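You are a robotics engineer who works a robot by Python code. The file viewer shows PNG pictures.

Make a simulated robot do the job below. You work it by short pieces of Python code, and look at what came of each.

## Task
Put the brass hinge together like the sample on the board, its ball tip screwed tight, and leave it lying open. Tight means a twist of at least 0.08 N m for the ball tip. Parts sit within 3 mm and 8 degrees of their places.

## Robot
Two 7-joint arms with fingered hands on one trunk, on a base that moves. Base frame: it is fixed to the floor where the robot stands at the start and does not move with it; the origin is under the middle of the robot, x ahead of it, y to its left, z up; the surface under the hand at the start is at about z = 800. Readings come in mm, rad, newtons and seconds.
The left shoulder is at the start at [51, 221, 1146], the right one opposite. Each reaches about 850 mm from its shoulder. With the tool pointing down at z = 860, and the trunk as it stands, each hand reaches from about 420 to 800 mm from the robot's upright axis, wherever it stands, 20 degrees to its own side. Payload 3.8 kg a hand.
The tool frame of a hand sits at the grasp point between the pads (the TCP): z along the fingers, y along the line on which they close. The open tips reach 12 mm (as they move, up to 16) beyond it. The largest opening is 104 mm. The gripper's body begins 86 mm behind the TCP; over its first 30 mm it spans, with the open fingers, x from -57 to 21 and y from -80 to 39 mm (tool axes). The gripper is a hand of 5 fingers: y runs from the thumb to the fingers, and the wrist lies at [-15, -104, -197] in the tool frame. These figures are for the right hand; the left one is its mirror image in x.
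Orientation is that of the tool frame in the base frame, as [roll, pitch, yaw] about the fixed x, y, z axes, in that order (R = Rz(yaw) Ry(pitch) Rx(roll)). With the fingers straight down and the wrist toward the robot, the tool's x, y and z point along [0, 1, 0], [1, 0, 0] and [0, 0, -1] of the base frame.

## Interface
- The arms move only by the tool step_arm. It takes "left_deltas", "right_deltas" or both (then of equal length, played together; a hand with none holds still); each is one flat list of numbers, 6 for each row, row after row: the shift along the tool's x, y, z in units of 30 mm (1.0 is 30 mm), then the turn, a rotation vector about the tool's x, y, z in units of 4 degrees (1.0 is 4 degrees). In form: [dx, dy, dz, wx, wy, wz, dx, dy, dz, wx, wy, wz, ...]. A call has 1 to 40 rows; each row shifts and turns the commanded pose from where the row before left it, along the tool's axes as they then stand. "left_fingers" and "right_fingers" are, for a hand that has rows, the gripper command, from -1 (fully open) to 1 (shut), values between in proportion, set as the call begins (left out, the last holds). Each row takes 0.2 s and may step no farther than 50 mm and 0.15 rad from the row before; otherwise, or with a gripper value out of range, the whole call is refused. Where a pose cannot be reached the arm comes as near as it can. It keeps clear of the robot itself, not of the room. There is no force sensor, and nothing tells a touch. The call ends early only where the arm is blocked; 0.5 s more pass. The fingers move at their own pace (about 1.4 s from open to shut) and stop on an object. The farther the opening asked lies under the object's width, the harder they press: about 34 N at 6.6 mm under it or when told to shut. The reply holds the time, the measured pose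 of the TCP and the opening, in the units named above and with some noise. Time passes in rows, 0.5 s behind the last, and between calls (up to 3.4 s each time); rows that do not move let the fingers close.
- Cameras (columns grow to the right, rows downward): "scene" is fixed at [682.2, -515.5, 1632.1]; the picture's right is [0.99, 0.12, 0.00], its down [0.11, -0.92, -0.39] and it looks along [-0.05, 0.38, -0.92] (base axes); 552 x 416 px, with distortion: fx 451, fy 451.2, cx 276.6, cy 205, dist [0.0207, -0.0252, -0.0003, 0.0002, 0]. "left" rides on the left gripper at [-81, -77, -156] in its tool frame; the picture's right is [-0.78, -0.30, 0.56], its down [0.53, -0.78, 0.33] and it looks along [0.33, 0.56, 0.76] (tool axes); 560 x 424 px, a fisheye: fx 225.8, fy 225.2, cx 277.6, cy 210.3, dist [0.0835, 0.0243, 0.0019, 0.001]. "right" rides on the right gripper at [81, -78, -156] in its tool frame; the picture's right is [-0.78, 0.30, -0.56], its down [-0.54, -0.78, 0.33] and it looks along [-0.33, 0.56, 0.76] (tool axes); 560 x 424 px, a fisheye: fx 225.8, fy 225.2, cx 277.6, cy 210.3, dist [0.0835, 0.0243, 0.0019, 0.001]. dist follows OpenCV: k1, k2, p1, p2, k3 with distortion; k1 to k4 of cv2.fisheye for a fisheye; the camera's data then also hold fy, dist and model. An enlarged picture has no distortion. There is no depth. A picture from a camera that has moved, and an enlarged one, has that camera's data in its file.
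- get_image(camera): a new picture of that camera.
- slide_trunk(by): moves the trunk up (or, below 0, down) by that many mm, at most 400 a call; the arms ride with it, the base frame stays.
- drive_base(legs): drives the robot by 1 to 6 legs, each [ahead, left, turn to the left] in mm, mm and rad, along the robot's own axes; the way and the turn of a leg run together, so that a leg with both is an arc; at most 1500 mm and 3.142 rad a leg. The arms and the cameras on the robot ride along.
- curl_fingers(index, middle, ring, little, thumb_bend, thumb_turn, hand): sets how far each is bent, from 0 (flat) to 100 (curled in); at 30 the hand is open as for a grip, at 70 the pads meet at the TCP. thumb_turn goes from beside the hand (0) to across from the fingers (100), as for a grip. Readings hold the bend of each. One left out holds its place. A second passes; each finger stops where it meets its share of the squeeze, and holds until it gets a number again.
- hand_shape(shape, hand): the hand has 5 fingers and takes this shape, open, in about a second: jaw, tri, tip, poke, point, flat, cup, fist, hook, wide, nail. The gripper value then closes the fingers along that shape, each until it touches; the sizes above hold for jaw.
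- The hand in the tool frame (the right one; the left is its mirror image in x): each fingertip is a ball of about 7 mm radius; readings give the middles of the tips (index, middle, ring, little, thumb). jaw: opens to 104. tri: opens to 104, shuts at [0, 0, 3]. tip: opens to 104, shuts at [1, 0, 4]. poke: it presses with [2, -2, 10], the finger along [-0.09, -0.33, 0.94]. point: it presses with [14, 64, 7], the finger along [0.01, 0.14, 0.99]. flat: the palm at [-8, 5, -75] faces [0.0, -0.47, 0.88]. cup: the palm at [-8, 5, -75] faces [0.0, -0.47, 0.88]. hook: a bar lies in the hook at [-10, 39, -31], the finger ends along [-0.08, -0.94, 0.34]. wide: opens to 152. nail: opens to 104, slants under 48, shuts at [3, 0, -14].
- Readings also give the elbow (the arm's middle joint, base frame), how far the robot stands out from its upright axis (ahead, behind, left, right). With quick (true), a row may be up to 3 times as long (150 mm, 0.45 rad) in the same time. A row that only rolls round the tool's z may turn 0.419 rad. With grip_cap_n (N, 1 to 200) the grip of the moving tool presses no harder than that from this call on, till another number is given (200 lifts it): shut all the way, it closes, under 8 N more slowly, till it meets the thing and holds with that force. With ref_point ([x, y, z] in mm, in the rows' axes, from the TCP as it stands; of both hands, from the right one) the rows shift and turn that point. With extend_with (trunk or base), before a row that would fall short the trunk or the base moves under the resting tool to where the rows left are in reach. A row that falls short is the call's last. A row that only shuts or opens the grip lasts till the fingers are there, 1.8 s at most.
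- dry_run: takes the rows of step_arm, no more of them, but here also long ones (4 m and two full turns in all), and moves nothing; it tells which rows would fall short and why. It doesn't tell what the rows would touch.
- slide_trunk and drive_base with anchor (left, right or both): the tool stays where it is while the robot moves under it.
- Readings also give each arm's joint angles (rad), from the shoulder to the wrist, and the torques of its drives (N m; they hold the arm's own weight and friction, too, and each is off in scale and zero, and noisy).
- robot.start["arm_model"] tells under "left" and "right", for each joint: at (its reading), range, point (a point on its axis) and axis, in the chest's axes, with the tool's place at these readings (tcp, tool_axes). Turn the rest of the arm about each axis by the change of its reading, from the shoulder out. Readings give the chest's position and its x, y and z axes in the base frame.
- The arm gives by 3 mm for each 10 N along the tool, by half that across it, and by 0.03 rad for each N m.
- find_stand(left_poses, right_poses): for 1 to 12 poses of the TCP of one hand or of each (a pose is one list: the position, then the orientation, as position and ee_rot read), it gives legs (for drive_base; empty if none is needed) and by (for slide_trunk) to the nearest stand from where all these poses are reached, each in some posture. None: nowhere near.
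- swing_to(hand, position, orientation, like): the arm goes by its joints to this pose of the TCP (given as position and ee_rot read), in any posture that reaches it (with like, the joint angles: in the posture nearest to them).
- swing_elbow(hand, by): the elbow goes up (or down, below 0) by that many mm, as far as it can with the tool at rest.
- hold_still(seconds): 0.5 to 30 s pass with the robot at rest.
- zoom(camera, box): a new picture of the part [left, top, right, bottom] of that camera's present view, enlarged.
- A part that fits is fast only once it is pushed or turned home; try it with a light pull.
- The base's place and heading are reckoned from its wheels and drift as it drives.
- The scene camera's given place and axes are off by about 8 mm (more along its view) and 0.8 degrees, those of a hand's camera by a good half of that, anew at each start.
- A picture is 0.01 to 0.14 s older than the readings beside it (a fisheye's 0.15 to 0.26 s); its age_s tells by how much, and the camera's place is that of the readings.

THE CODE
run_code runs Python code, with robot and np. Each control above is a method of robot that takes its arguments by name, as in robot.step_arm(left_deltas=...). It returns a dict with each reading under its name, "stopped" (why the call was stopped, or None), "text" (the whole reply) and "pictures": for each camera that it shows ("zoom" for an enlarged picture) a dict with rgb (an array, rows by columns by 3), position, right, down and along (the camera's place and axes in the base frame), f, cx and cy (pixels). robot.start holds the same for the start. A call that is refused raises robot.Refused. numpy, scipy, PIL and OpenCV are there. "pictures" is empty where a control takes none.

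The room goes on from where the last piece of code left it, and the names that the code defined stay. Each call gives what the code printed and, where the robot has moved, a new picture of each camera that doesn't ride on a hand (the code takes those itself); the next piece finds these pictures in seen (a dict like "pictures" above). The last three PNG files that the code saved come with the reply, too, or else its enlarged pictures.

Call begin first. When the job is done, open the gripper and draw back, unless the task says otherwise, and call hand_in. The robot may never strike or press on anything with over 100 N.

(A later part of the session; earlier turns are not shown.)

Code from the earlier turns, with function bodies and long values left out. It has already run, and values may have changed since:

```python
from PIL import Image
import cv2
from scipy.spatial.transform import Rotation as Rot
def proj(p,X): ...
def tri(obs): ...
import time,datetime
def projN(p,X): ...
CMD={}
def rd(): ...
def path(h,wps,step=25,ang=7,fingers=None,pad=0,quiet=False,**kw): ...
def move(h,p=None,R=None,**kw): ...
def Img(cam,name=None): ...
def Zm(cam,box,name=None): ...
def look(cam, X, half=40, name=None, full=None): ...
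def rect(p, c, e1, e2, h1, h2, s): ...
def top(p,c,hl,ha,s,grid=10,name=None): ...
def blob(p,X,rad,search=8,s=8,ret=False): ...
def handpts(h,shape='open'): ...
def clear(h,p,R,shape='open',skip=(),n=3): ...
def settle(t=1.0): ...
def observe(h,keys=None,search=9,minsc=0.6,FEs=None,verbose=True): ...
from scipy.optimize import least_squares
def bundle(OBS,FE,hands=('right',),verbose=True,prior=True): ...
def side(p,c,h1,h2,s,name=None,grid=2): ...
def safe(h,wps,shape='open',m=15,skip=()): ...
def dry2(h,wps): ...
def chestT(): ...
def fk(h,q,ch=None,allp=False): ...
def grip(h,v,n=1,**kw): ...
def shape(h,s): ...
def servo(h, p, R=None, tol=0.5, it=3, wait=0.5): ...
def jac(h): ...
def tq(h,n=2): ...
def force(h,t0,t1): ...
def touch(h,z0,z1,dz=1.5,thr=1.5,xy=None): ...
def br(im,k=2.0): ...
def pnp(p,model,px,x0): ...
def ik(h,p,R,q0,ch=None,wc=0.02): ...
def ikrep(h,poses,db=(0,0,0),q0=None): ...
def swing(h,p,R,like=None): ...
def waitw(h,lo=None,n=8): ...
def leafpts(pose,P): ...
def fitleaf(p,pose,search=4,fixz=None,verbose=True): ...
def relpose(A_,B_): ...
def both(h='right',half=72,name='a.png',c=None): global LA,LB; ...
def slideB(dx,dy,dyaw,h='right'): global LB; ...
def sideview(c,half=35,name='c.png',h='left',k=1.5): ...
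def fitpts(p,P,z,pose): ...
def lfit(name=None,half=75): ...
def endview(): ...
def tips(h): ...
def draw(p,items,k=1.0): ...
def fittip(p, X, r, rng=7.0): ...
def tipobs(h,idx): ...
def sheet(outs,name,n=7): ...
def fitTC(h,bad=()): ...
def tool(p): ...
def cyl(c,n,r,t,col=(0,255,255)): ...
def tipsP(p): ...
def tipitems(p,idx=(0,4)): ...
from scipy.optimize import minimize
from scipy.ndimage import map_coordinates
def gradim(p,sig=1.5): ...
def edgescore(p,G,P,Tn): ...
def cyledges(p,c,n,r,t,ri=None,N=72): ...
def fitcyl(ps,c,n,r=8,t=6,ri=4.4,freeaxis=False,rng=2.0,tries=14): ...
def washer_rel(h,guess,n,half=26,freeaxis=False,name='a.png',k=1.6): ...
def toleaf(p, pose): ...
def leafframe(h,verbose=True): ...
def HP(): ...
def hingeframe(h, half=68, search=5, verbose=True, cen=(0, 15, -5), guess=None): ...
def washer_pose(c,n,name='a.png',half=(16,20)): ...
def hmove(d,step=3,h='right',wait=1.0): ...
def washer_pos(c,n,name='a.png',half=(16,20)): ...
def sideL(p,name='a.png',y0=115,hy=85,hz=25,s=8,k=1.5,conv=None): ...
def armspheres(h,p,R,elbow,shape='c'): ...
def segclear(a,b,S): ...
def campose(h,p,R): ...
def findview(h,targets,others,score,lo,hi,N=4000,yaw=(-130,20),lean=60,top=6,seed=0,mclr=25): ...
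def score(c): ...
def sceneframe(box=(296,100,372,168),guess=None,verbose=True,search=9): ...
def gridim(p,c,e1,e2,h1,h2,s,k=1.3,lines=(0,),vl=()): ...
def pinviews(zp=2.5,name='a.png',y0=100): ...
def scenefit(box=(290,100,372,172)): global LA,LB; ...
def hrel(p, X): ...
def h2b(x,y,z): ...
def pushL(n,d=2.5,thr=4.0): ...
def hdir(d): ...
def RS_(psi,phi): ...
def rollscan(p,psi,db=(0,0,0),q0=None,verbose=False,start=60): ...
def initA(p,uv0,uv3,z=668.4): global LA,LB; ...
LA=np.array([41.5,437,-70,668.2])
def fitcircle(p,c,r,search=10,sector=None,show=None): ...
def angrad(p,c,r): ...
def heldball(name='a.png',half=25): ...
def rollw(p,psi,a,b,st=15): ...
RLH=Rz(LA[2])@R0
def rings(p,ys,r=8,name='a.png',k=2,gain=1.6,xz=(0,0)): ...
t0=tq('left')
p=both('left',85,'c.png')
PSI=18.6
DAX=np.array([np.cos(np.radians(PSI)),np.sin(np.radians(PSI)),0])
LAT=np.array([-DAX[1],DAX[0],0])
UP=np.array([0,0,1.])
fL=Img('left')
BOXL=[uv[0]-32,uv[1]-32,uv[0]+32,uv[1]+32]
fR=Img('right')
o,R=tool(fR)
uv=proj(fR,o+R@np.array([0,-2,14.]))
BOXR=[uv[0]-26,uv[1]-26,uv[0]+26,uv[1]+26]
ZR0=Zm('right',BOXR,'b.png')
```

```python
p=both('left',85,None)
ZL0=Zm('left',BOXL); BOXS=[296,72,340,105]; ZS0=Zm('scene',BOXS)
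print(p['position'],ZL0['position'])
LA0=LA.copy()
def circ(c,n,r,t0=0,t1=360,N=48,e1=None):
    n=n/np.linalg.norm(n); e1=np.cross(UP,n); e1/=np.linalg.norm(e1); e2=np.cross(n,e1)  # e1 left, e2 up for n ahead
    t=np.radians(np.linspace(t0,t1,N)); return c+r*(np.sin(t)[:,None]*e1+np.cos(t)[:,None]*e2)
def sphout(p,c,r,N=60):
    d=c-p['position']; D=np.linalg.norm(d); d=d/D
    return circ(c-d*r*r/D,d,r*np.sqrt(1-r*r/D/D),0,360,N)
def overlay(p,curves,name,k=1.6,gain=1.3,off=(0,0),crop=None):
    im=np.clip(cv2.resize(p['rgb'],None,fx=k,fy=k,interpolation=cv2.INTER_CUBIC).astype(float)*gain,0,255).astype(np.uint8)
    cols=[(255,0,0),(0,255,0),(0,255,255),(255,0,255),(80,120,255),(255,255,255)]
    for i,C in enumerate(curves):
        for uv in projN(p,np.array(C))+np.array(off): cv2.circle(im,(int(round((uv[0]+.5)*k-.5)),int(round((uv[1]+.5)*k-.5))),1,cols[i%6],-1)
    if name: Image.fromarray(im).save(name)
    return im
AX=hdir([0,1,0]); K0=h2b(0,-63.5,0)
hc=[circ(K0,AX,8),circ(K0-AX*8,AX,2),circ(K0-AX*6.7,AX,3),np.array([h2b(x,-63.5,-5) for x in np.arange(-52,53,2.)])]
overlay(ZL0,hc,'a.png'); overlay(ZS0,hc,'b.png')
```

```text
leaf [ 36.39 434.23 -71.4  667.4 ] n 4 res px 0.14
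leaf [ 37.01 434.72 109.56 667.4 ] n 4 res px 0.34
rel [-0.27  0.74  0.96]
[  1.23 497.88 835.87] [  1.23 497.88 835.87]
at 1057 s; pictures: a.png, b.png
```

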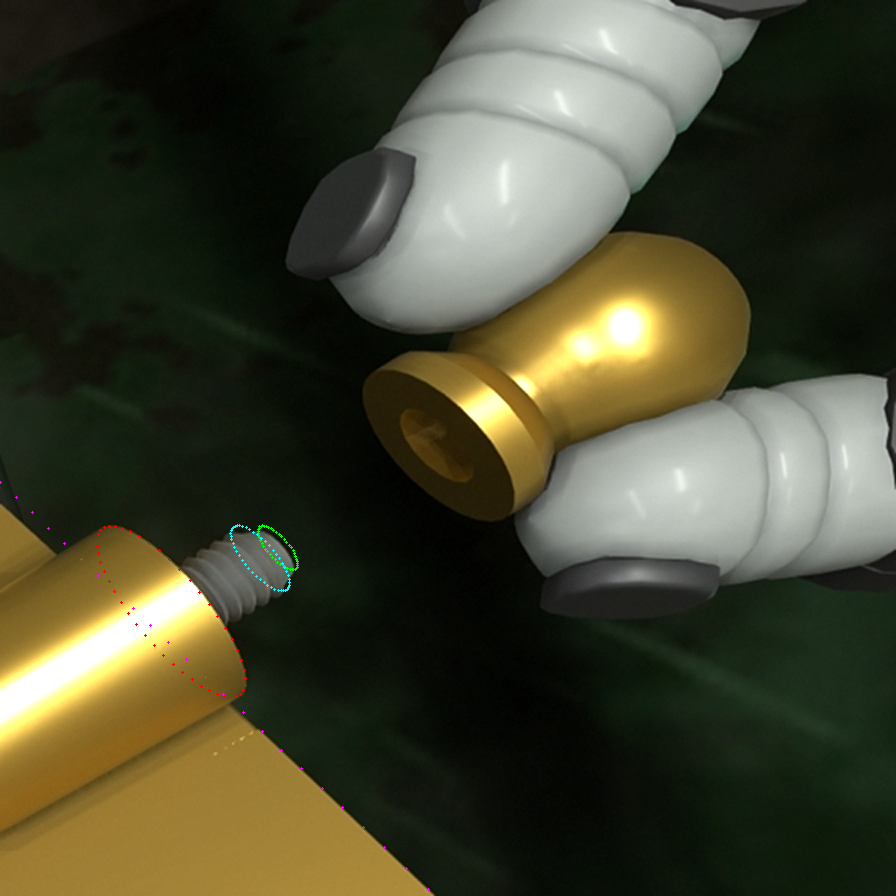

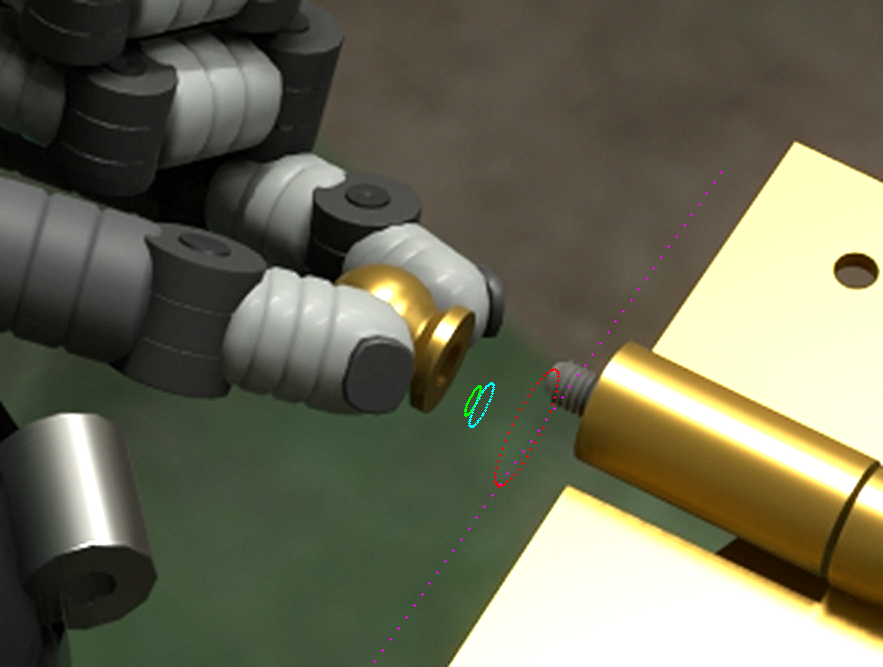

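```python
def grads(p,s=1.3):
    im=cv2.GaussianBlur(np.sqrt(p['rgb'].astype(np.float32)+4),(0,0),s)
    return cv2.Sobel(im,cv2.CV_32F,1,0,ksize=3),cv2.Sobel(im,cv2.CV_32F,0,1,ksize=3)
def escore(p,G,curves,off=(0,0),cap=6):
    tot=0;n=0
    for C in curves:
        uv=projN(p,np.array(C))+np.array(off); t=np.gradient(uv,axis=0); t/=np.linalg.norm(t,axis=1)[:,None]+1e-9
        v=np.stack([map_coordinates(G[0][...,k],[uv[:,1],uv[:,0]],order=1)*(-t[:,1])+map_coordinates(G[1][...,k],[uv[:,1],uv[:,0]],order=1)*t[:,0] for k in range(3)],1)
        g=np.linalg.norm(v,axis=1); tot+=np.sum(cap*np.tanh(g/cap/2)); n+=len(g)
    return tot/n
def sil(p,c,n,r,s0,s1,N=20):
    d=c-p['position']; d=d-n*(d@n); D=np.linalg.norm(d); d/=D; e=np.cross(n,d)
    return [c-d*r*r/D+sg*e*r*np.sqrt(1-r*r/D/D)+np.linspace(s0,s1,N)[:,None]*n for sg in (1,-1)]
GS=grads(ZS0)
ks=[circ(K0,AX,8,-120,50)]+sil(ZS0,K0,AX,8,0,25)[:2]+[np.array([h2b(x,-63.5,-5) for x in np.arange(-45,-16,1.)]),circ(h2b(0,-27.4,0),AX,8,-100,20)]
best=max([minimize(lambda x:-escore(ZS0,GS,ks,x),np.array([49,-17.])+d,method='Nelder-Mead',options={'xatol':0.05,'initial_simplex':np.array([49,-17.])+d+np.array([[0,0],[1,0],[0,1.]])}) for d in np.array([[0,0],[2,0],[-2,0],[0,2],[0,-2.]])],key=lambda s:-s.fun)
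OFFS=best.x; print(OFFS,best.fun)
def fixp(p,ref,off=(0,0)):
    q=dict(p)
    for k in ('position','right','down','along','f','cx','cy'): q[k]=ref[k]
    q['cx']=ref['cx']+off[0]; q['cy']=ref['cy']+off[1]; return q
ZS=fixp(ZS0,ZS0,OFFS)
M0,res=tri([(ZL0,274,278),(ZS,281,226)]); print(hrel(None,M0),res)
def ballcurves(p,M,n,rc=7.0,rh=2.9,th=2.0):
    return [circ(M,n,rc),circ(M,n,rh,N=24)]
def nvec(u,v): 
    n=AX+u*LAT+v*UP; return n/np.linalg.norm(n)
GL=grads(ZL0)
def f(x): return -(escore(ZL0,GL,ballcurves(ZL0,x[:3],nvec(x[3]/20,x[4]/20),x[5],x[6]))+0.6*escore(ZS,GS,ballcurves(ZS,x[:3],nvec(x[3]/20,x[4]/20),x[5],x[6])))
rng=np.random.default_rng(0); S=[]
for i in range(6):
    x0=np.r_[M0,0,0,7,2.9]+rng.normal(0,0.15,7)*(i>0)
    S.append(minimize(f,x0,method='Nelder-Mead',options={'xatol':0.01,'fatol':1e-3,'maxfev':700,'initial_simplex':np.vstack([x0,x0+np.eye(7)*0.4])}))
for s in sorted(S,key=lambda s:s.fun)[:3]: print(round(s.fun,3),hrel(None,s.x[:3]),np.degrees(s.x[3:5]/20),s.x[5:])
x=min(S,key=lambda s:s.fun).x; n=nvec(x[3]/20,x[4]/20)
cs=lambda p:ballcurves(p,x[:3],n,x[5],x[6])+[sphout(p,x[:3]-12.5*n,8),circ(x[:3]-2*n,n,x[5])]
overlay(ZL0,cs(ZL0),'a.png'); overlay(ZS,cs(ZS)+ks+[circ(K0-AX*6.7,AX,3)],'b.png')
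```

```text
[ 48.34 -18.68] -4.253735599056412
[[  2.45 -84.76  -4.5 ]] [0.33, 0.33]
-4.592 [[  2.55 -84.91  -4.39]] [ 0.75 -1.63] [7.08 3.43]
-4.59 [[  2.58 -84.96  -4.53]] [ 0.49 -1.78] [7.14 3.45]
-4.59 [[  2.53 -84.9   -4.38]] [ 0.88 -1.63] [7.07 3.43]
at 1057 s; pictures: a.png, b.png
```

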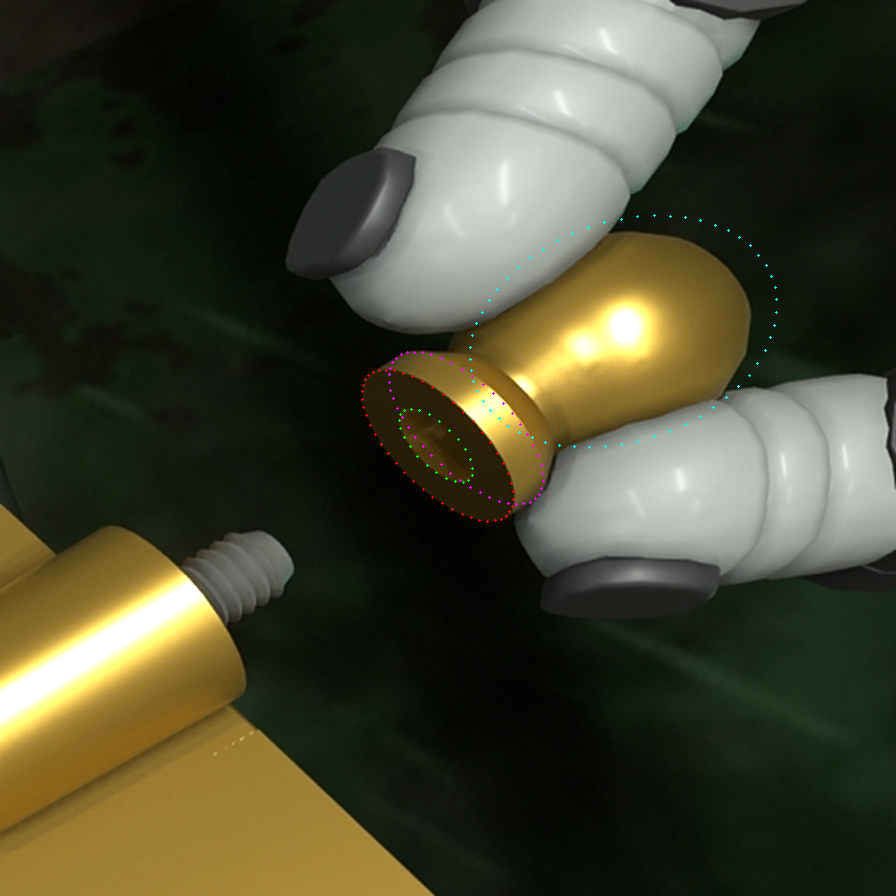

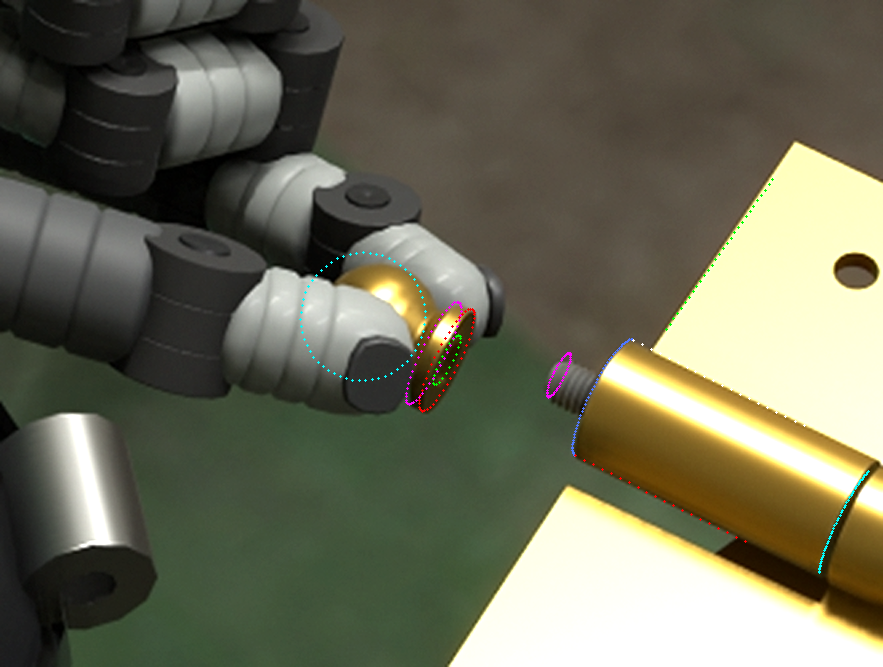

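```python
def views():
    zl=fixp(Zm('left',BOXL),ZL0); zs=fixp(Zm('scene',BOXS),ZS0,OFFS); return zl,zs
def fitmouth(M0,zl=None,zs=None,n0=(0,0),rngmm=2.5,show=None):
    if zl is None: zl,zs=views()
    Gl,Gs=grads(zl,1.6),grads(zs,1.3)
    def cur(M,n): return [circ(M,n,7.08,N=40),circ(M,n,3.43,N=16),circ(M-2.1*n,n,7.08,-70,70,N=14)]
    def f(x):
        n=nvec(x[3]/20,x[4]/20); C=cur(x[:3],n); return -(escore(zl,Gl,C)+0.7*escore(zs,Gs,C))
    rng=np.random.default_rng(1)
    X=[np.r_[M0+rng.uniform(-1,1,3)*np.array([rngmm*0.6,rngmm,rngmm]),n0] for i in range(260)]
    sc=np.array([f(x) for x in X]); S=[]
    for i in np.argsort(sc)[:4]:
        S.append(minimize(f,X[i],method='Nelder-Mead',options={'xatol':0.02,'fatol':2e-3,'maxfev':260,'initial_simplex':np.vstack([X[i],X[i]+np.eye(5)*0.4])}))
    s=min(S,key=lambda s:s.fun); x=s.x; n=nvec(x[3]/20,x[4]/20)
    ims=[overlay(q,cur(x[:3],n),None,k=0.7) for q in (zl,zs)]
    return x[:3],np.degrees(x[3:]/20),-s.fun,ims
def hrel0(X):
    d=np.atleast_2d(X)-K0; return np.c_[d@(-LAT),d@DAX,d@UP].squeeze()
def sheet2(L,name):
    H=max(i.shape[0] for l in L for i in l); Wd=max(i.shape[1] for l in L for i in l)
    out=np.zeros((H*len(L[0]),Wd*len(L),3),np.uint8)
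    for j,l in enumerate(L):
        for i,im in enumerate(l): out[i*H:i*H+im.shape[0],j*Wd:j*Wd+im.shape[1]]=im
    Image.fromarray(out).save(name)
C0=CMD['right'][0]+LAT*2.55+UP*4.1
move('right',C0,RS_(PSI,60),step=3); settle(0.8)
Mg=K0-DAX*21.4-UP*0.3
TAB={}; L=[]
for ph in (60,30,0,-30):
    if ph!=60: move('right',C0,RS_(PSI,ph),ang=5); settle(0.8)
    t=time.time(); M,ang_,sc,ims=fitmouth(Mg); Mg=M; TAB[ph]=hrel0(M); L.append(ims)
    print(ph,hrel0(M),ang_,round(sc,2),round(time.time()-t,1))
sheet2(L,'a.png')
```

```text
right pos [-55.59 405.32 677.3 ] err [ 0.82 -1.22  1.32] rot err deg [0.02 0.26 0.31] w 8.7 elbow [-162.  -24.  894.] q [ 1.52  0.61 -2.15  2.17 -0.71 -0.86 -0.15]
60 [ -0.58 -20.94  -0.  ] [ 0.84 -1.34] 4.51 4.3
right pos [-55.79 405.68 678.  ] err [ 0.61 -0.86  2.02] rot err deg [-0.07  0.09  0.37] w 8.7 elbow [-121.   34.  928.] q [ 1.69  0.39 -2.22  2.21 -0.2  -1.16 -0.68]
30 [ -0.47 -21.13   1.21] [ 0.12 -1.42] 4.53 4.6
right pos [-56.14 405.9  678.1 ] err [ 0.26 -0.64  2.12] rot err deg [-0.33  0.26  0.25] w 8.7 elbow [-113.   86.  912.] q [ 1.64  0.21 -2.14  2.14  0.09 -1.51 -1.18]
0 [ -0.82 -20.91   2.27] [-0.14 -1.56] 4.1 4.1
right pos [-55.94 405.4  678.4 ] err [ 0.47 -1.14  2.42] rot err deg [0.04 0.18 0.1 ] w 8.7 elbow [-127.  127.  875.] q [ 1.5   0.07 -2.1   1.97  0.11 -1.86 -1.63]
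-30 [ -0.64 -21.37   3.57] [-0.9 -1. ] 4.21 4.3
at 1066 s; pictures: scene, a.png
```

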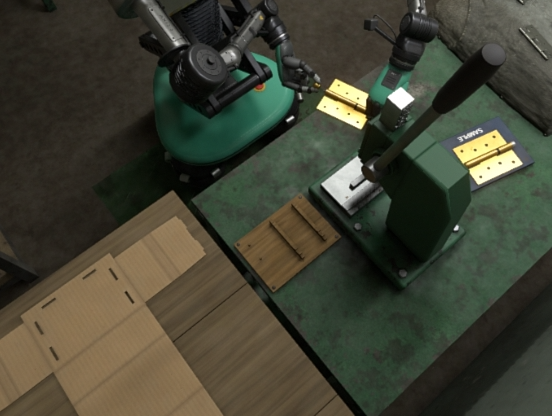

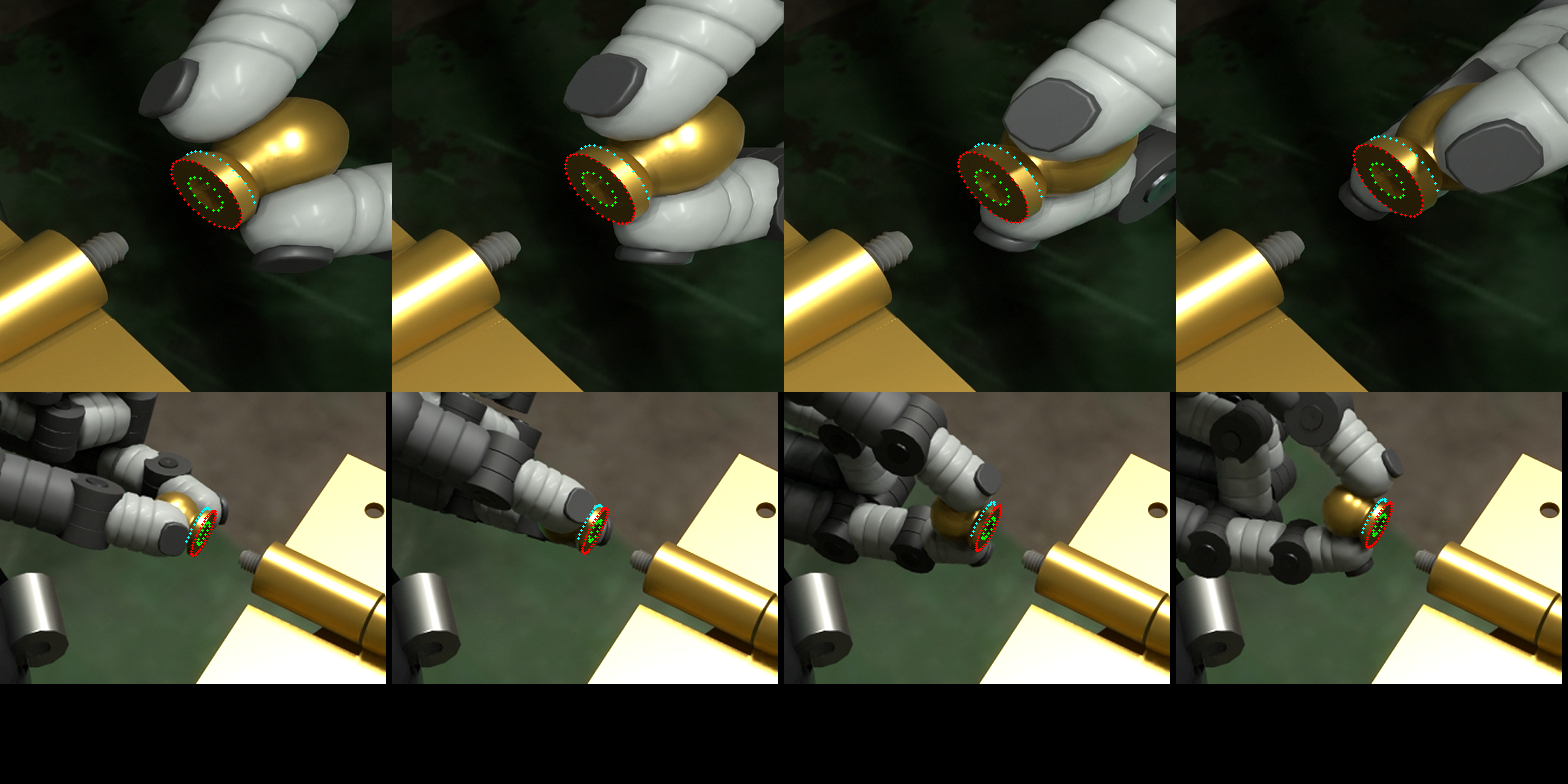

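```python
L=[]; TAB2={-30:TAB[-30]}
print(dry2('right',rollw(C0,PSI,-30,180,20)))
for ph in (0,30,60,90,120,150,180):
    move('right',C0,RS_(PSI,ph),ang=5); settle(0.8)
    M,ang_,sc,ims=fitmouth(Mg); Mg=M; TAB2[ph]=hrel0(M); L.append(ims)
    print(ph,hrel0(M),ang_,round(sc,2))
sheet2(L[3:],'a.png')
```

```text
33 rows: every row is in reach
True
right pos [-55.36 405.81 678.  ] err [ 1.04 -0.73  2.02] rot err deg [-0.35  0.14 -0.09] w 7.4 elbow [-137.   58.  870.] q [ 1.46  0.3  -2.01  2.13 -0.02 -1.52 -1.35]
0 [  0.09 -20.02   2.7 ] [-0.16 -1.94] 4.76
right pos [-54.72 406.16 677.3 ] err [ 1.68 -0.39  1.32] rot err deg [-0.02  0.32 -0.2 ] w 7.4 elbow [-168.   -5.  864.] q [ 1.38  0.55 -1.95  2.21 -0.24 -1.1  -0.99]
30 [  0.36 -20.49   1.43] [ 0.57 -2.02] 5.07
right pos [-55.01 405.88 676.8 ] err [ 1.4  -0.66  0.82] rot err deg [-0.23  0.11  0.1 ] w 7.4 elbow [-219.  -52.  840.] q [ 1.17  0.73 -1.81  2.17 -0.67 -0.69 -0.45]
60 [ -0.12 -21.    -0.14] [ 1.57 -1.62] 5.13
right pos [-55.56 406.74 679.6 ] err [0.85 0.2  3.62] rot err deg [-0.26  0.21  0.2 ] w 6.4 elbow [-276.  -61.  808.] q [ 0.87  0.77 -1.59  2.04 -1.51 -0.51  0.56]
90 [ -2.15 -20.95  -0.17] [ 3.59 -0.98] 4.9
right pos [-55.22 405.95 678.2 ] err [ 1.18 -0.59  2.22] rot err deg [0.02 0.16 0.02] w 6.4 elbow [-265.  -38.  790.] q [ 0.88  0.67 -1.68  1.83 -1.93 -0.88  1.35]
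120 [ -2.2  -20.19  -0.19] [2.83 0.86] 4.67
right pos [-55.15 406.02 678.4 ] err [ 1.26 -0.52  2.42] rot err deg [-0.17  0.27 -0.02] w 6.6 elbow [-269.    1.  767.] q [ 0.83  0.52 -1.7   1.64 -1.97 -1.24  1.8 ]
150 [ -3.19 -20.39   0.5 ] [2.19 1.81] 4.06
right pos [-55.65 405.68 678.  ] err [ 0.75 -0.86  2.02] rot err deg [-0.24  0.17 -0.19] w 6.6 elbow [-284.   51.  743.] q [ 0.72  0.36 -1.64  1.48 -1.92 -1.51  2.19]
180 [ -4.24 -20.65   1.07] [1.41 3.31] 4.21
at 1083 s; pictures: scene, a.png
```

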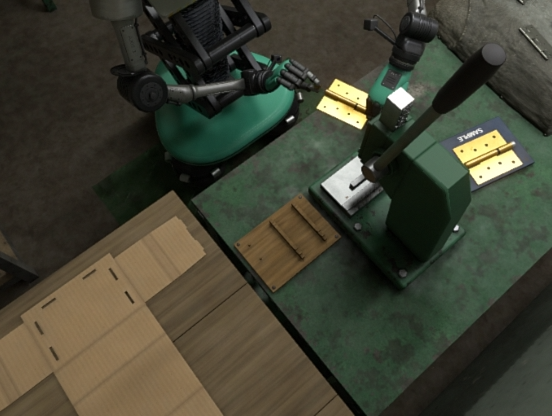

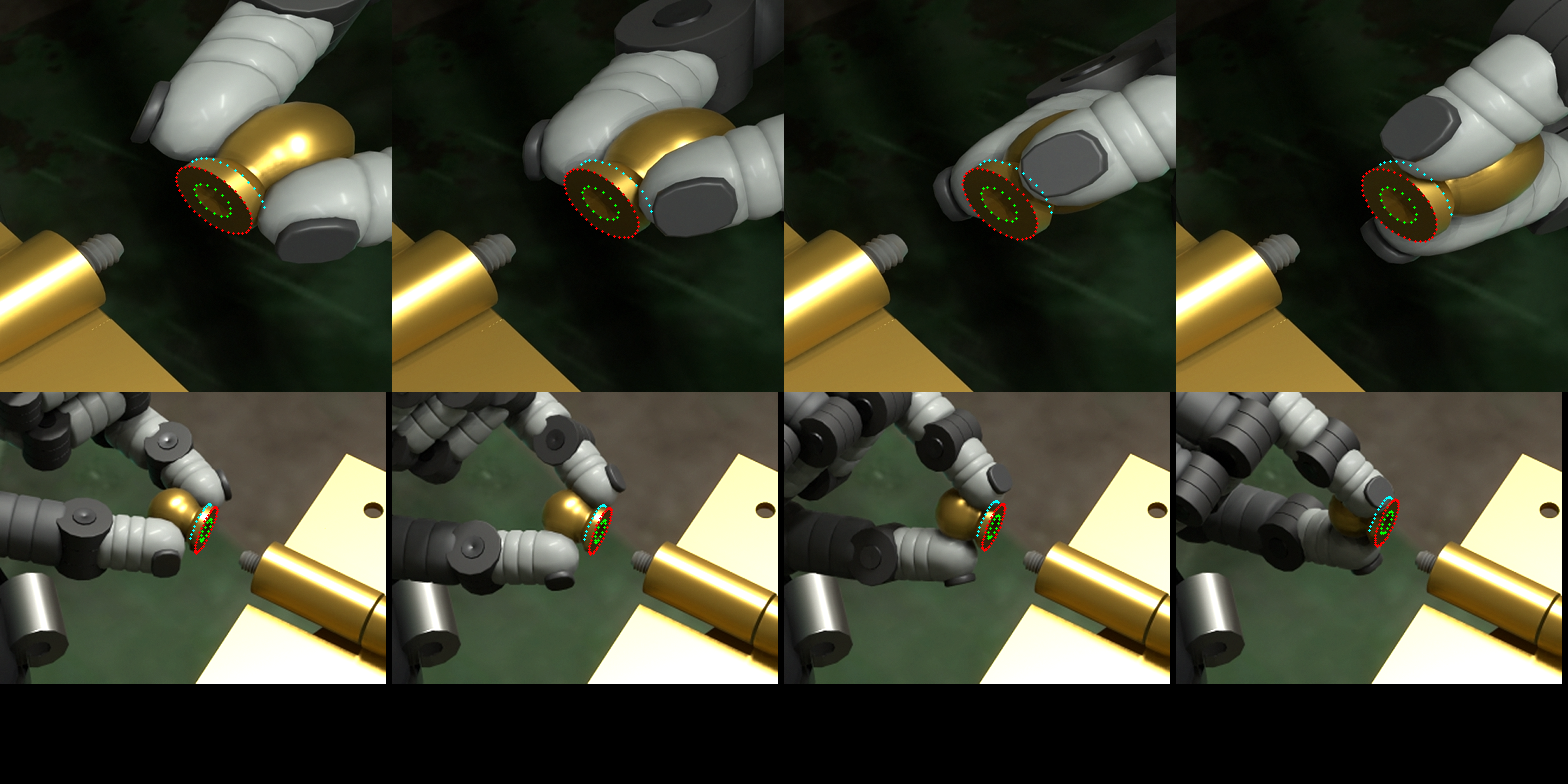

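```python
r=rd(); print(r['right_fingertips'],r['right_width'],r['right_bend'])
ZR1=Zm('right',BOXR)
Image.fromarray(np.hstack([np.clip(ZR0['rgb']*1.6,0,255).astype(np.uint8),np.clip(ZR1['rgb']*1.6,0,255).astype(np.uint8)])).save('a.png')
phs=np.array(sorted(TAB2)); T=np.array([TAB2[k] for k in phs])
def orbit(x,ph):
    t=np.radians(ph); # tool x dir=(cos,-sin) in (right,up); tool y dir=(-sin,-cos)
    return np.c_[x[0]+x[2]*np.cos(t)-x[3]*np.sin(t),x[1]-x[2]*np.sin(t)-x[3]*np.cos(t)]
s=least_squares(lambda x:(orbit(x,phs)-T[:,[0,2]]).ravel(),np.zeros(4)); print(s.x,np.round(s.fun.reshape(-1,2),2))
ORB=s.x
```

```text
[[1.2, 9.6, 5.2], [-7.8, -1.8, -59.0], [-24.6, -3.3, -66.0], [-37.2, -6.6, -71.2], [0.1, -13.7, 2.7]] 6.6 [66.0, 100.0, 100.0, 100.0, 65.0, 100.0]
[-2.    1.89  2.13 -0.64] [[ 0.16 -0.07]
 [ 0.03 -0.18]
 [-0.2  -0.05]
 [-0.27  0.51]
 [ 0.79 -0.07]
 [-0.31 -0.08]
 [-0.33 -0.24]
 [ 0.12  0.17]]
at 1083 s; pictures: a.png
```

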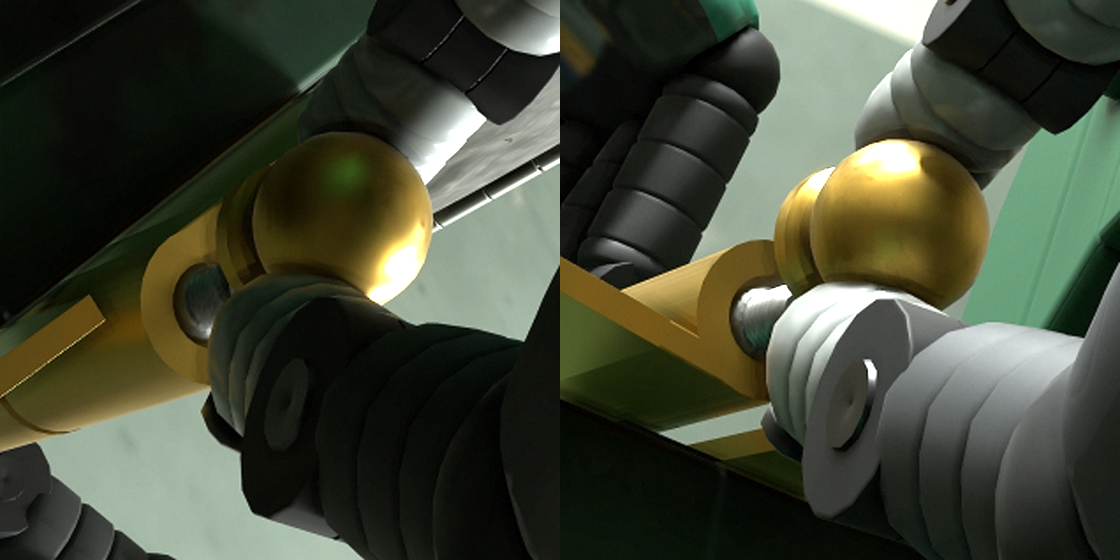

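```python
TGT=np.array([0.,-0.35]); ADJ=np.zeros(3)
def spose(ph,s):
    o=orbit(ORB,np.array([ph]))[0]-TGT
    return (C0+DAX*(s+20.7)+LAT*o[0]-UP*o[1]+ADJ,RS_(PSI,ph))
def stroke(a,b,s0,s1,st=5):
    n=max(1,int(np.ceil(abs(b-a)/st)))
    return [spose(ph,s) for ph,s in zip(np.linspace(a,b,n+1)[1:],np.linspace(s0,s1,n+1)[1:])]
path('right',stroke(180,-40,-20.7,-20.7,6),ang=7)
path('right',stroke(-40,-30,-20.7,-10.5,2.5),ang=7); settle(0.8)
M,ang_,sc,ims=fitmouth(K0-DAX*10.5,rngmm=2); print(hrel0(M),ang_,sc)
zl,zs=views()
n=nvec(*np.radians(ang_)); cs=[circ(M,n,7.08),circ(M,n,3.43),circ(K0-DAX*7.7-UP*0.35,AX,2),circ(K0,AX,8)]
overlay(zl,cs,'a.png'); overlay(zs,cs,'b.png'); Zm('right',BOXR,'c.png');
```

```text
right pos [-54.75 404.46 674.6 ] err [ 1.4  -1.34  2.72] rot err deg [-0.08  0.26 -0.21] w 7.3 elbow [-134.  137.  859.] q [ 1.44  0.03 -2.1   1.9   0.07 -1.95 -1.77]
right pos [-44.8  407.24 675.3 ] err [ 1.78 -2.1   3.18] rot err deg [-0.2   0.15  0.13] w 6.9 elbow [-134.  119.  861.] q [ 1.44  0.1  -2.05  1.94  0.05 -1.83 -1.7 ]
[  0.67 -10.6   -1.01] [-2.89 -2.99] 4.579789888842562
at 1093 s; pictures: scene, a.png, b.png, c.png
```

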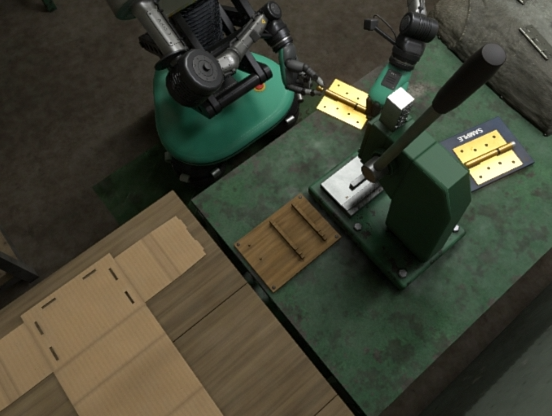

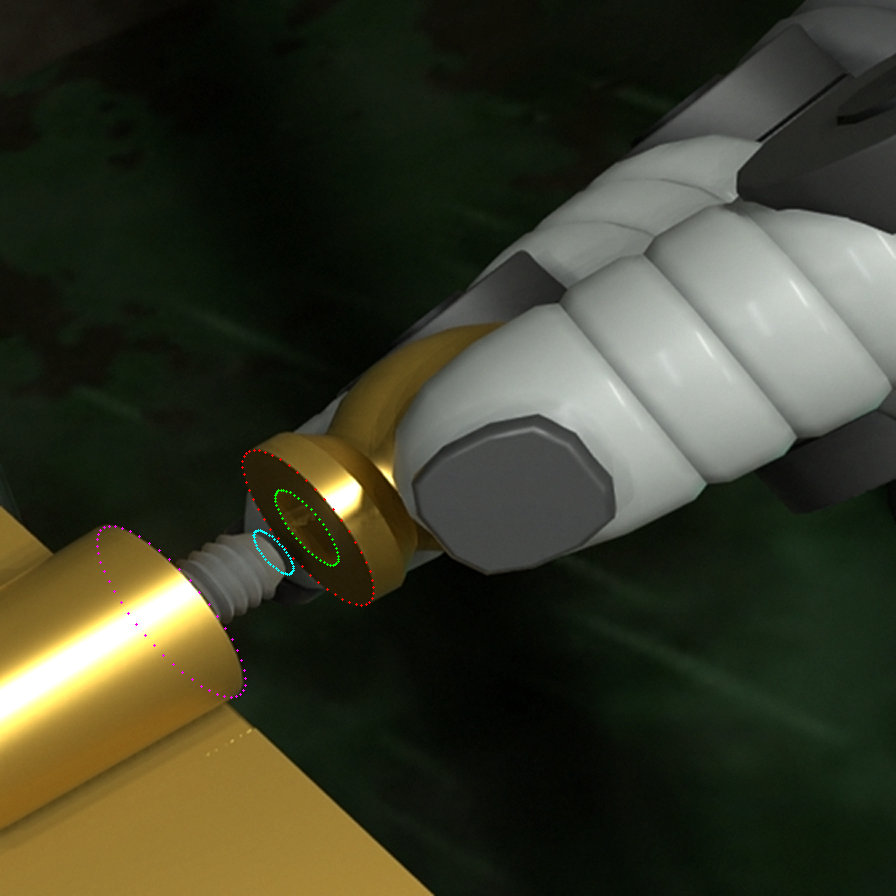

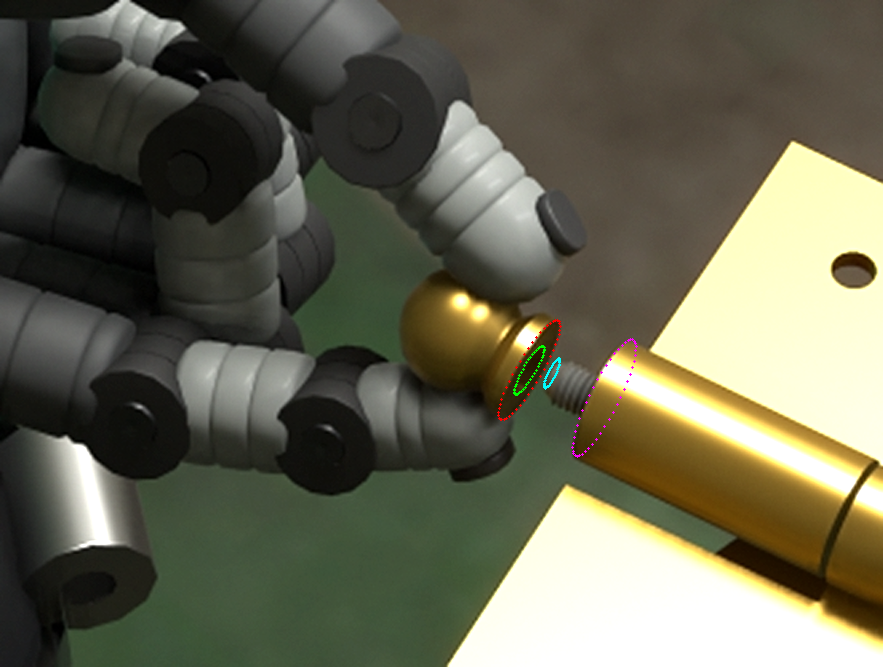

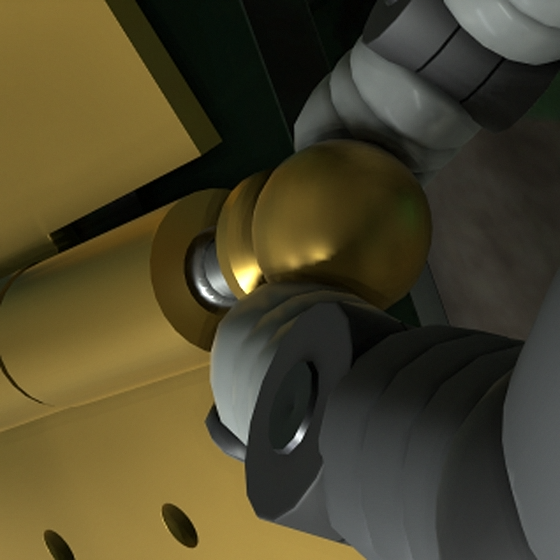

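```python
def rot_to_z(v):
    v=v/np.linalg.norm(v); ax=np.cross(v,[0,0,1.]); s=np.linalg.norm(ax)
    return np.eye(3) if s<1e-9 else Rot.from_rotvec(ax/s*np.arcsin(s)).as_matrix()
b0=np.array([ORB[2],ORB[3],14.5])
Rcur=RS_(PSI,-30)
err=M-(K0-DAX*10.5-UP*0.35)
b1=b0+Rcur.T@err; ntool=Rcur.T@nvec(*np.radians(ang_*0.9)); print(b1,ntool)
RC=rot_to_z(ntool); BM=b1.copy()
AXP=C0+DAX*20.7+LAT*(ORB[0]-TGT[0])-UP*(ORB[1]-TGT[1])+DAX*14.5   # commanded-frame point that stands for the knuckle end on the pin axis
def spose(ph,s):
    R=RS_(PSI,ph)@RC
    return (AXP+ADJ+DAX*s-R@BM,R)
print(spose(-30,-10.5)[0],CMD['right'][0])
path('right',[spose(-30,-10.0)],ang=2,step=2); settle(0.8)
M,ang_,sc,ims=fitmouth(K0-DAX*10.0,rngmm=1.5); print(hrel0(M),ang_,sc)
sheet2([ims],'a.png')
```

```text
[ 2.37  0.27 14.4 ] [0.02 0.06 1.  ]
[-46.52 409.38 672.11] [-46.58 409.34 672.12]
right pos [-43.98 409.56 673.5 ] err [2.07 0.02 1.39] rot err deg [-0.38  0.04 -0.03] w 6.9 elbow [-140.  109.  854.] q [ 1.42  0.13 -2.06  1.95 -0.05 -1.8  -1.72]
[ 0.06 -9.76 -0.27] [-0.55 -0.51] 4.620809573838276
at 1094 s; pictures: scene, a.png
```

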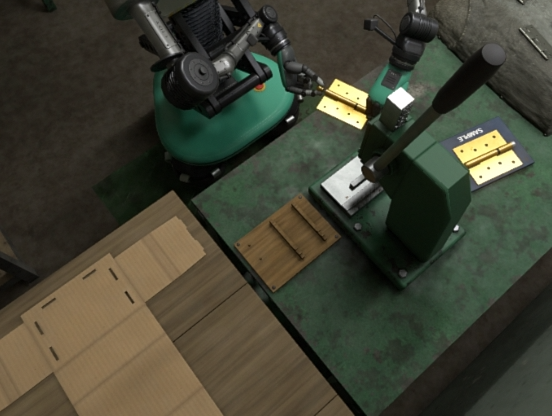

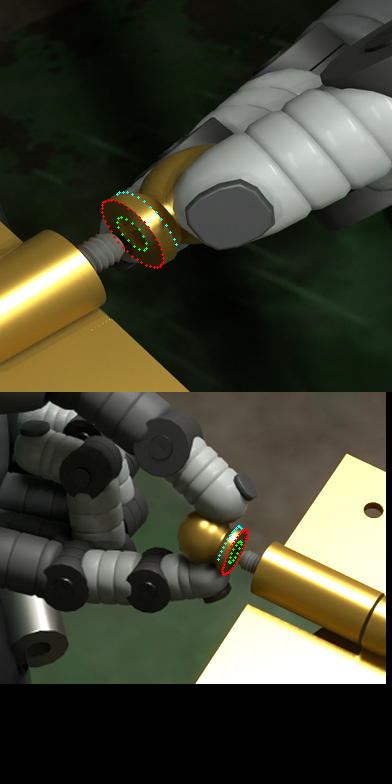

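```python
tR0=tq('right',3); tL0=tq('left',3)
def tq2(n=2):
    A=[];Bq=[]
    for i in range(n):
        settle(0.5); r=rd(); A.append(r['right_joint torques']); Bq.append(r['left_joint torques'])
    return np.mean(A,0),np.mean(Bq,0)
def hv(f): return np.round([f@(-LAT),f@DAX,f@UP],1)
L=[]
for s in (-8,-7,-6,-5,-4):
    path('right',[spose(-30,s)],step=1,quiet=True)
    a,b=tq2(); fR=force('right',tR0,a); fL=force('left',tL0,b)
    M,ang_,sc,ims=fitmouth(K0+DAX*s,rngmm=1.5); L.append(ims)
    print(s,'FR',hv(fR),'FL',hv(fL),'mouth',hrel0(M),ang_,round(sc,2))
    if fL@DAX>1.6 or fR@DAX<-2.2: break
sheet2(L[-4:],'a.png'); S_NOW=s
```

```text
-8 FR [ 0.3  0.5 -0.1] FL [ 0.3  0.1 -0.3] mouth [ 0.05 -7.19 -1.24] [-0.32 -0.16] 4.04
-7 FR [0.6 0.4 0.1] FL [ 0.3  0.1 -0.2] mouth [-0.2  -6.37 -1.21] [-0.78 -0.62] 3.89
-6 FR [ 0.3  0.4 -0.2] FL [0.  0.1 0.2] mouth [ 0.55 -5.67 -0.66] [-0.56 -0.57] 3.78
-5 FR [ 0.3 -0.1 -0.2] FL [0.1 0.4 0. ] mouth [-0.16 -4.49 -0.45] [0.49 0.67] 3.92
-4 FR [ 0.4 -1.5 -0.3] FL [ 0.5  1.3 -0.4] mouth [-0.22 -4.24  0.1 ] [ 0.13 -0.6 ] 3.76
at 1105 s; pictures: scene, a.png
```

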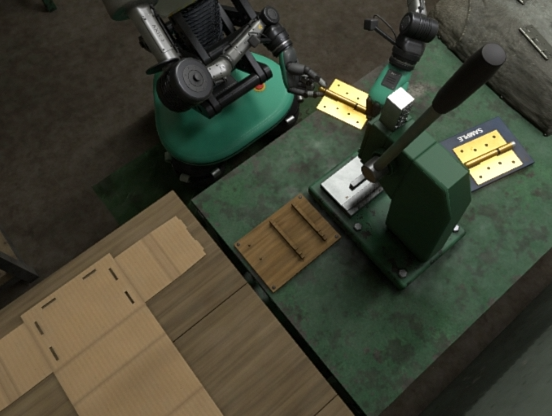

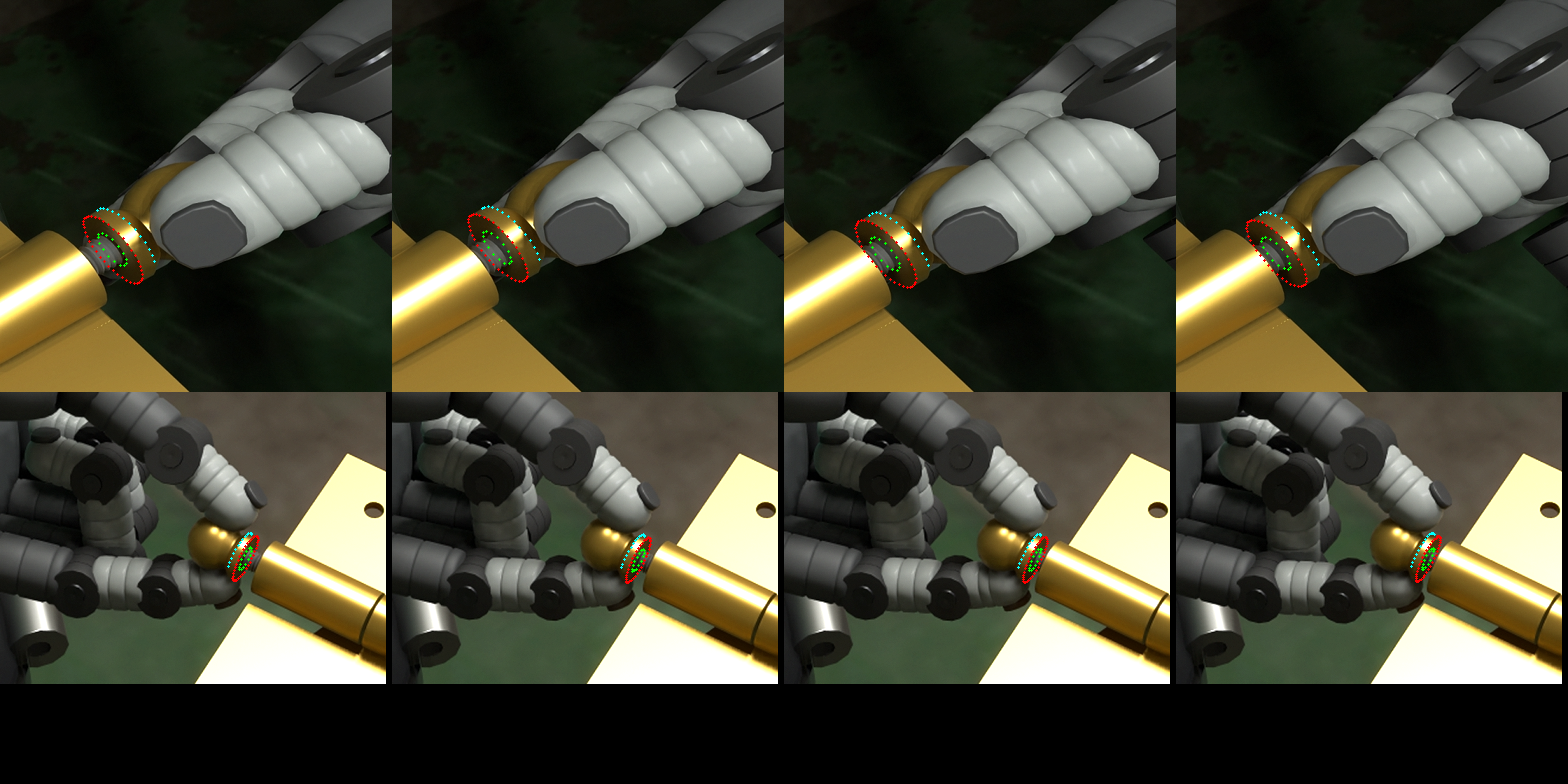

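```python
L=[]; ph=-30; s=-3.8
for ph2 in (20,70,120,180):
    s2=s+(ph2-ph)/360.
    path('right',stroke(ph,ph2,s,s2,4),ang=7,quiet=True); ph,s=ph2,s2
    a,b=tq2(); fL=force('left',tL0,b)
    M,ang_,sc,ims=fitmouth(K0-DAX*4.2,rngmm=1.5); L.append(ims)
    print(ph,round(s,2),'FL',hv(fL),'mouth',hrel0(M),ang_,round(sc,2),'w',rd()['right_width'])
    if np.linalg.norm(fL)>6: break
sheet2(L[-4:],'a.png')
```

```text
20 -3.66 FL [-0.1  0.4  0.1] mouth [ 1.47 -4.37 -0.77] [0.97 0.02] 4.35 w 7.5
70 -3.52 FL [ 0.4 -1.  -0.1] mouth [ 1.86 -4.27 -1.31] [0.47 0.83] 4.19 w 7.3
120 -3.38 FL [ 1.2 -1.2 -0.4] mouth [ 0.89 -4.18 -1.6 ] [-1.24  0.8 ] 3.94 w 7.4
180 -3.22 FL [ 0.8 -2.2  0.6] mouth [-1.25 -3.6   0.24] [-0.34 -0.3 ] 3.23 w 7.3
at 1122 s; pictures: scene, a.png
```

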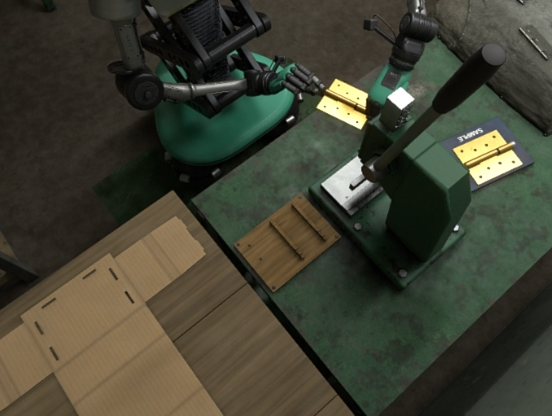

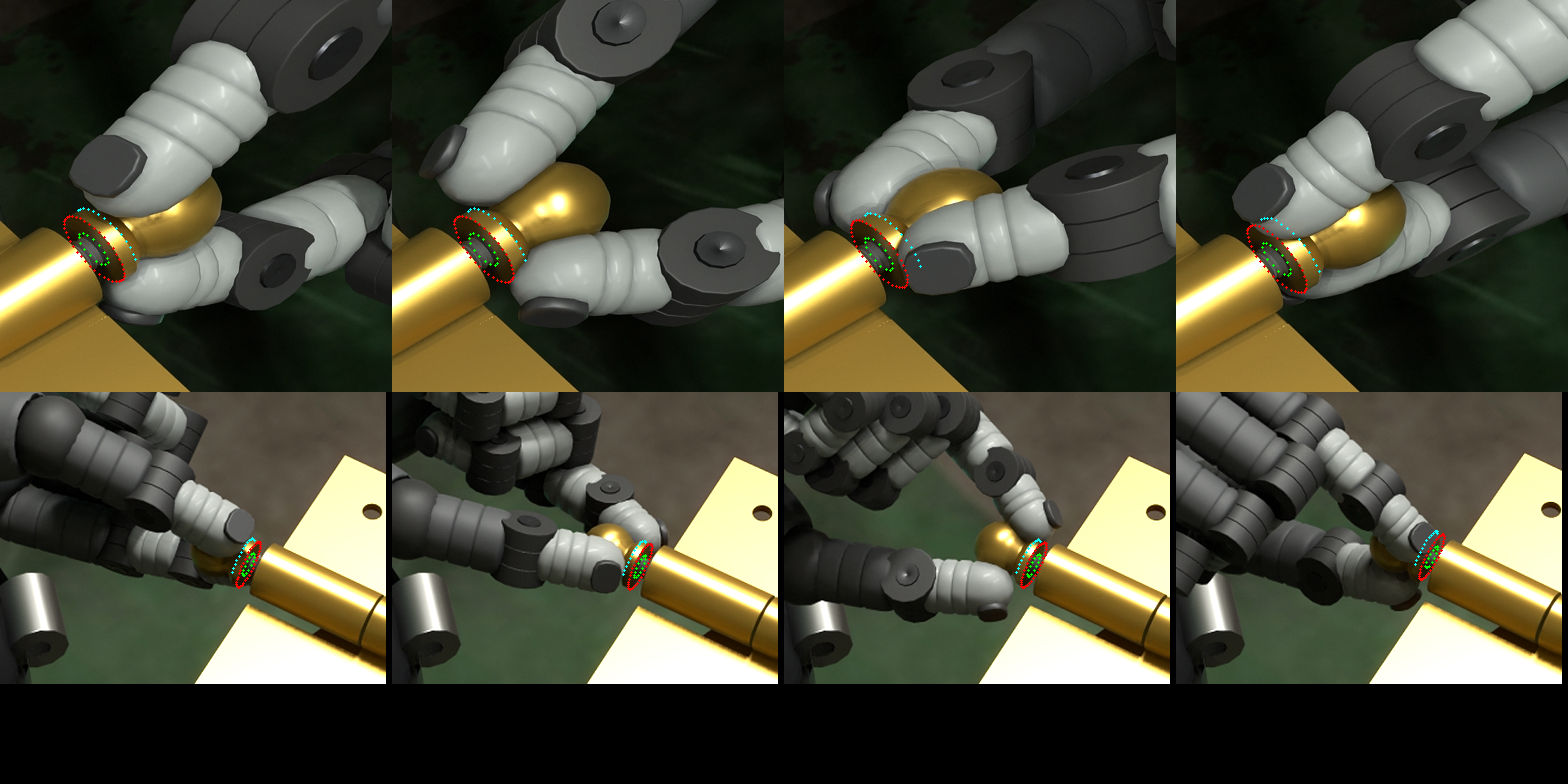

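```python
a0,b0_=tq2(3)
for ds in (-0.75,-1.5,0,0.7):
    path('right',[spose(180,s+ds)],step=1,quiet=True)
    a,b=tq2(3); print(ds,'FR',hv(force('right',a0,a)),'FL',hv(force('left',b0_,b)))
s+=0.7
zl,zs=views(); save_=Image.fromarray(zl['rgb']).save('a.png')
```

```text
-0.75 FR [ 0.4  1.5 -0.4] FL [0.1 0.3 0.3]
-1.5 FR [0.4 2.2 0.9] FL [0.2 0.2 0.1]
0 FR [ 1.6 -0.1  1.5] FL [ 0.1  0.9 -0.3]
0.7 FR [ 1.6 -1.4  1.5] FL [ 0.1  1.7 -0.2]
at 1131 s; pictures: scene, a.png
```

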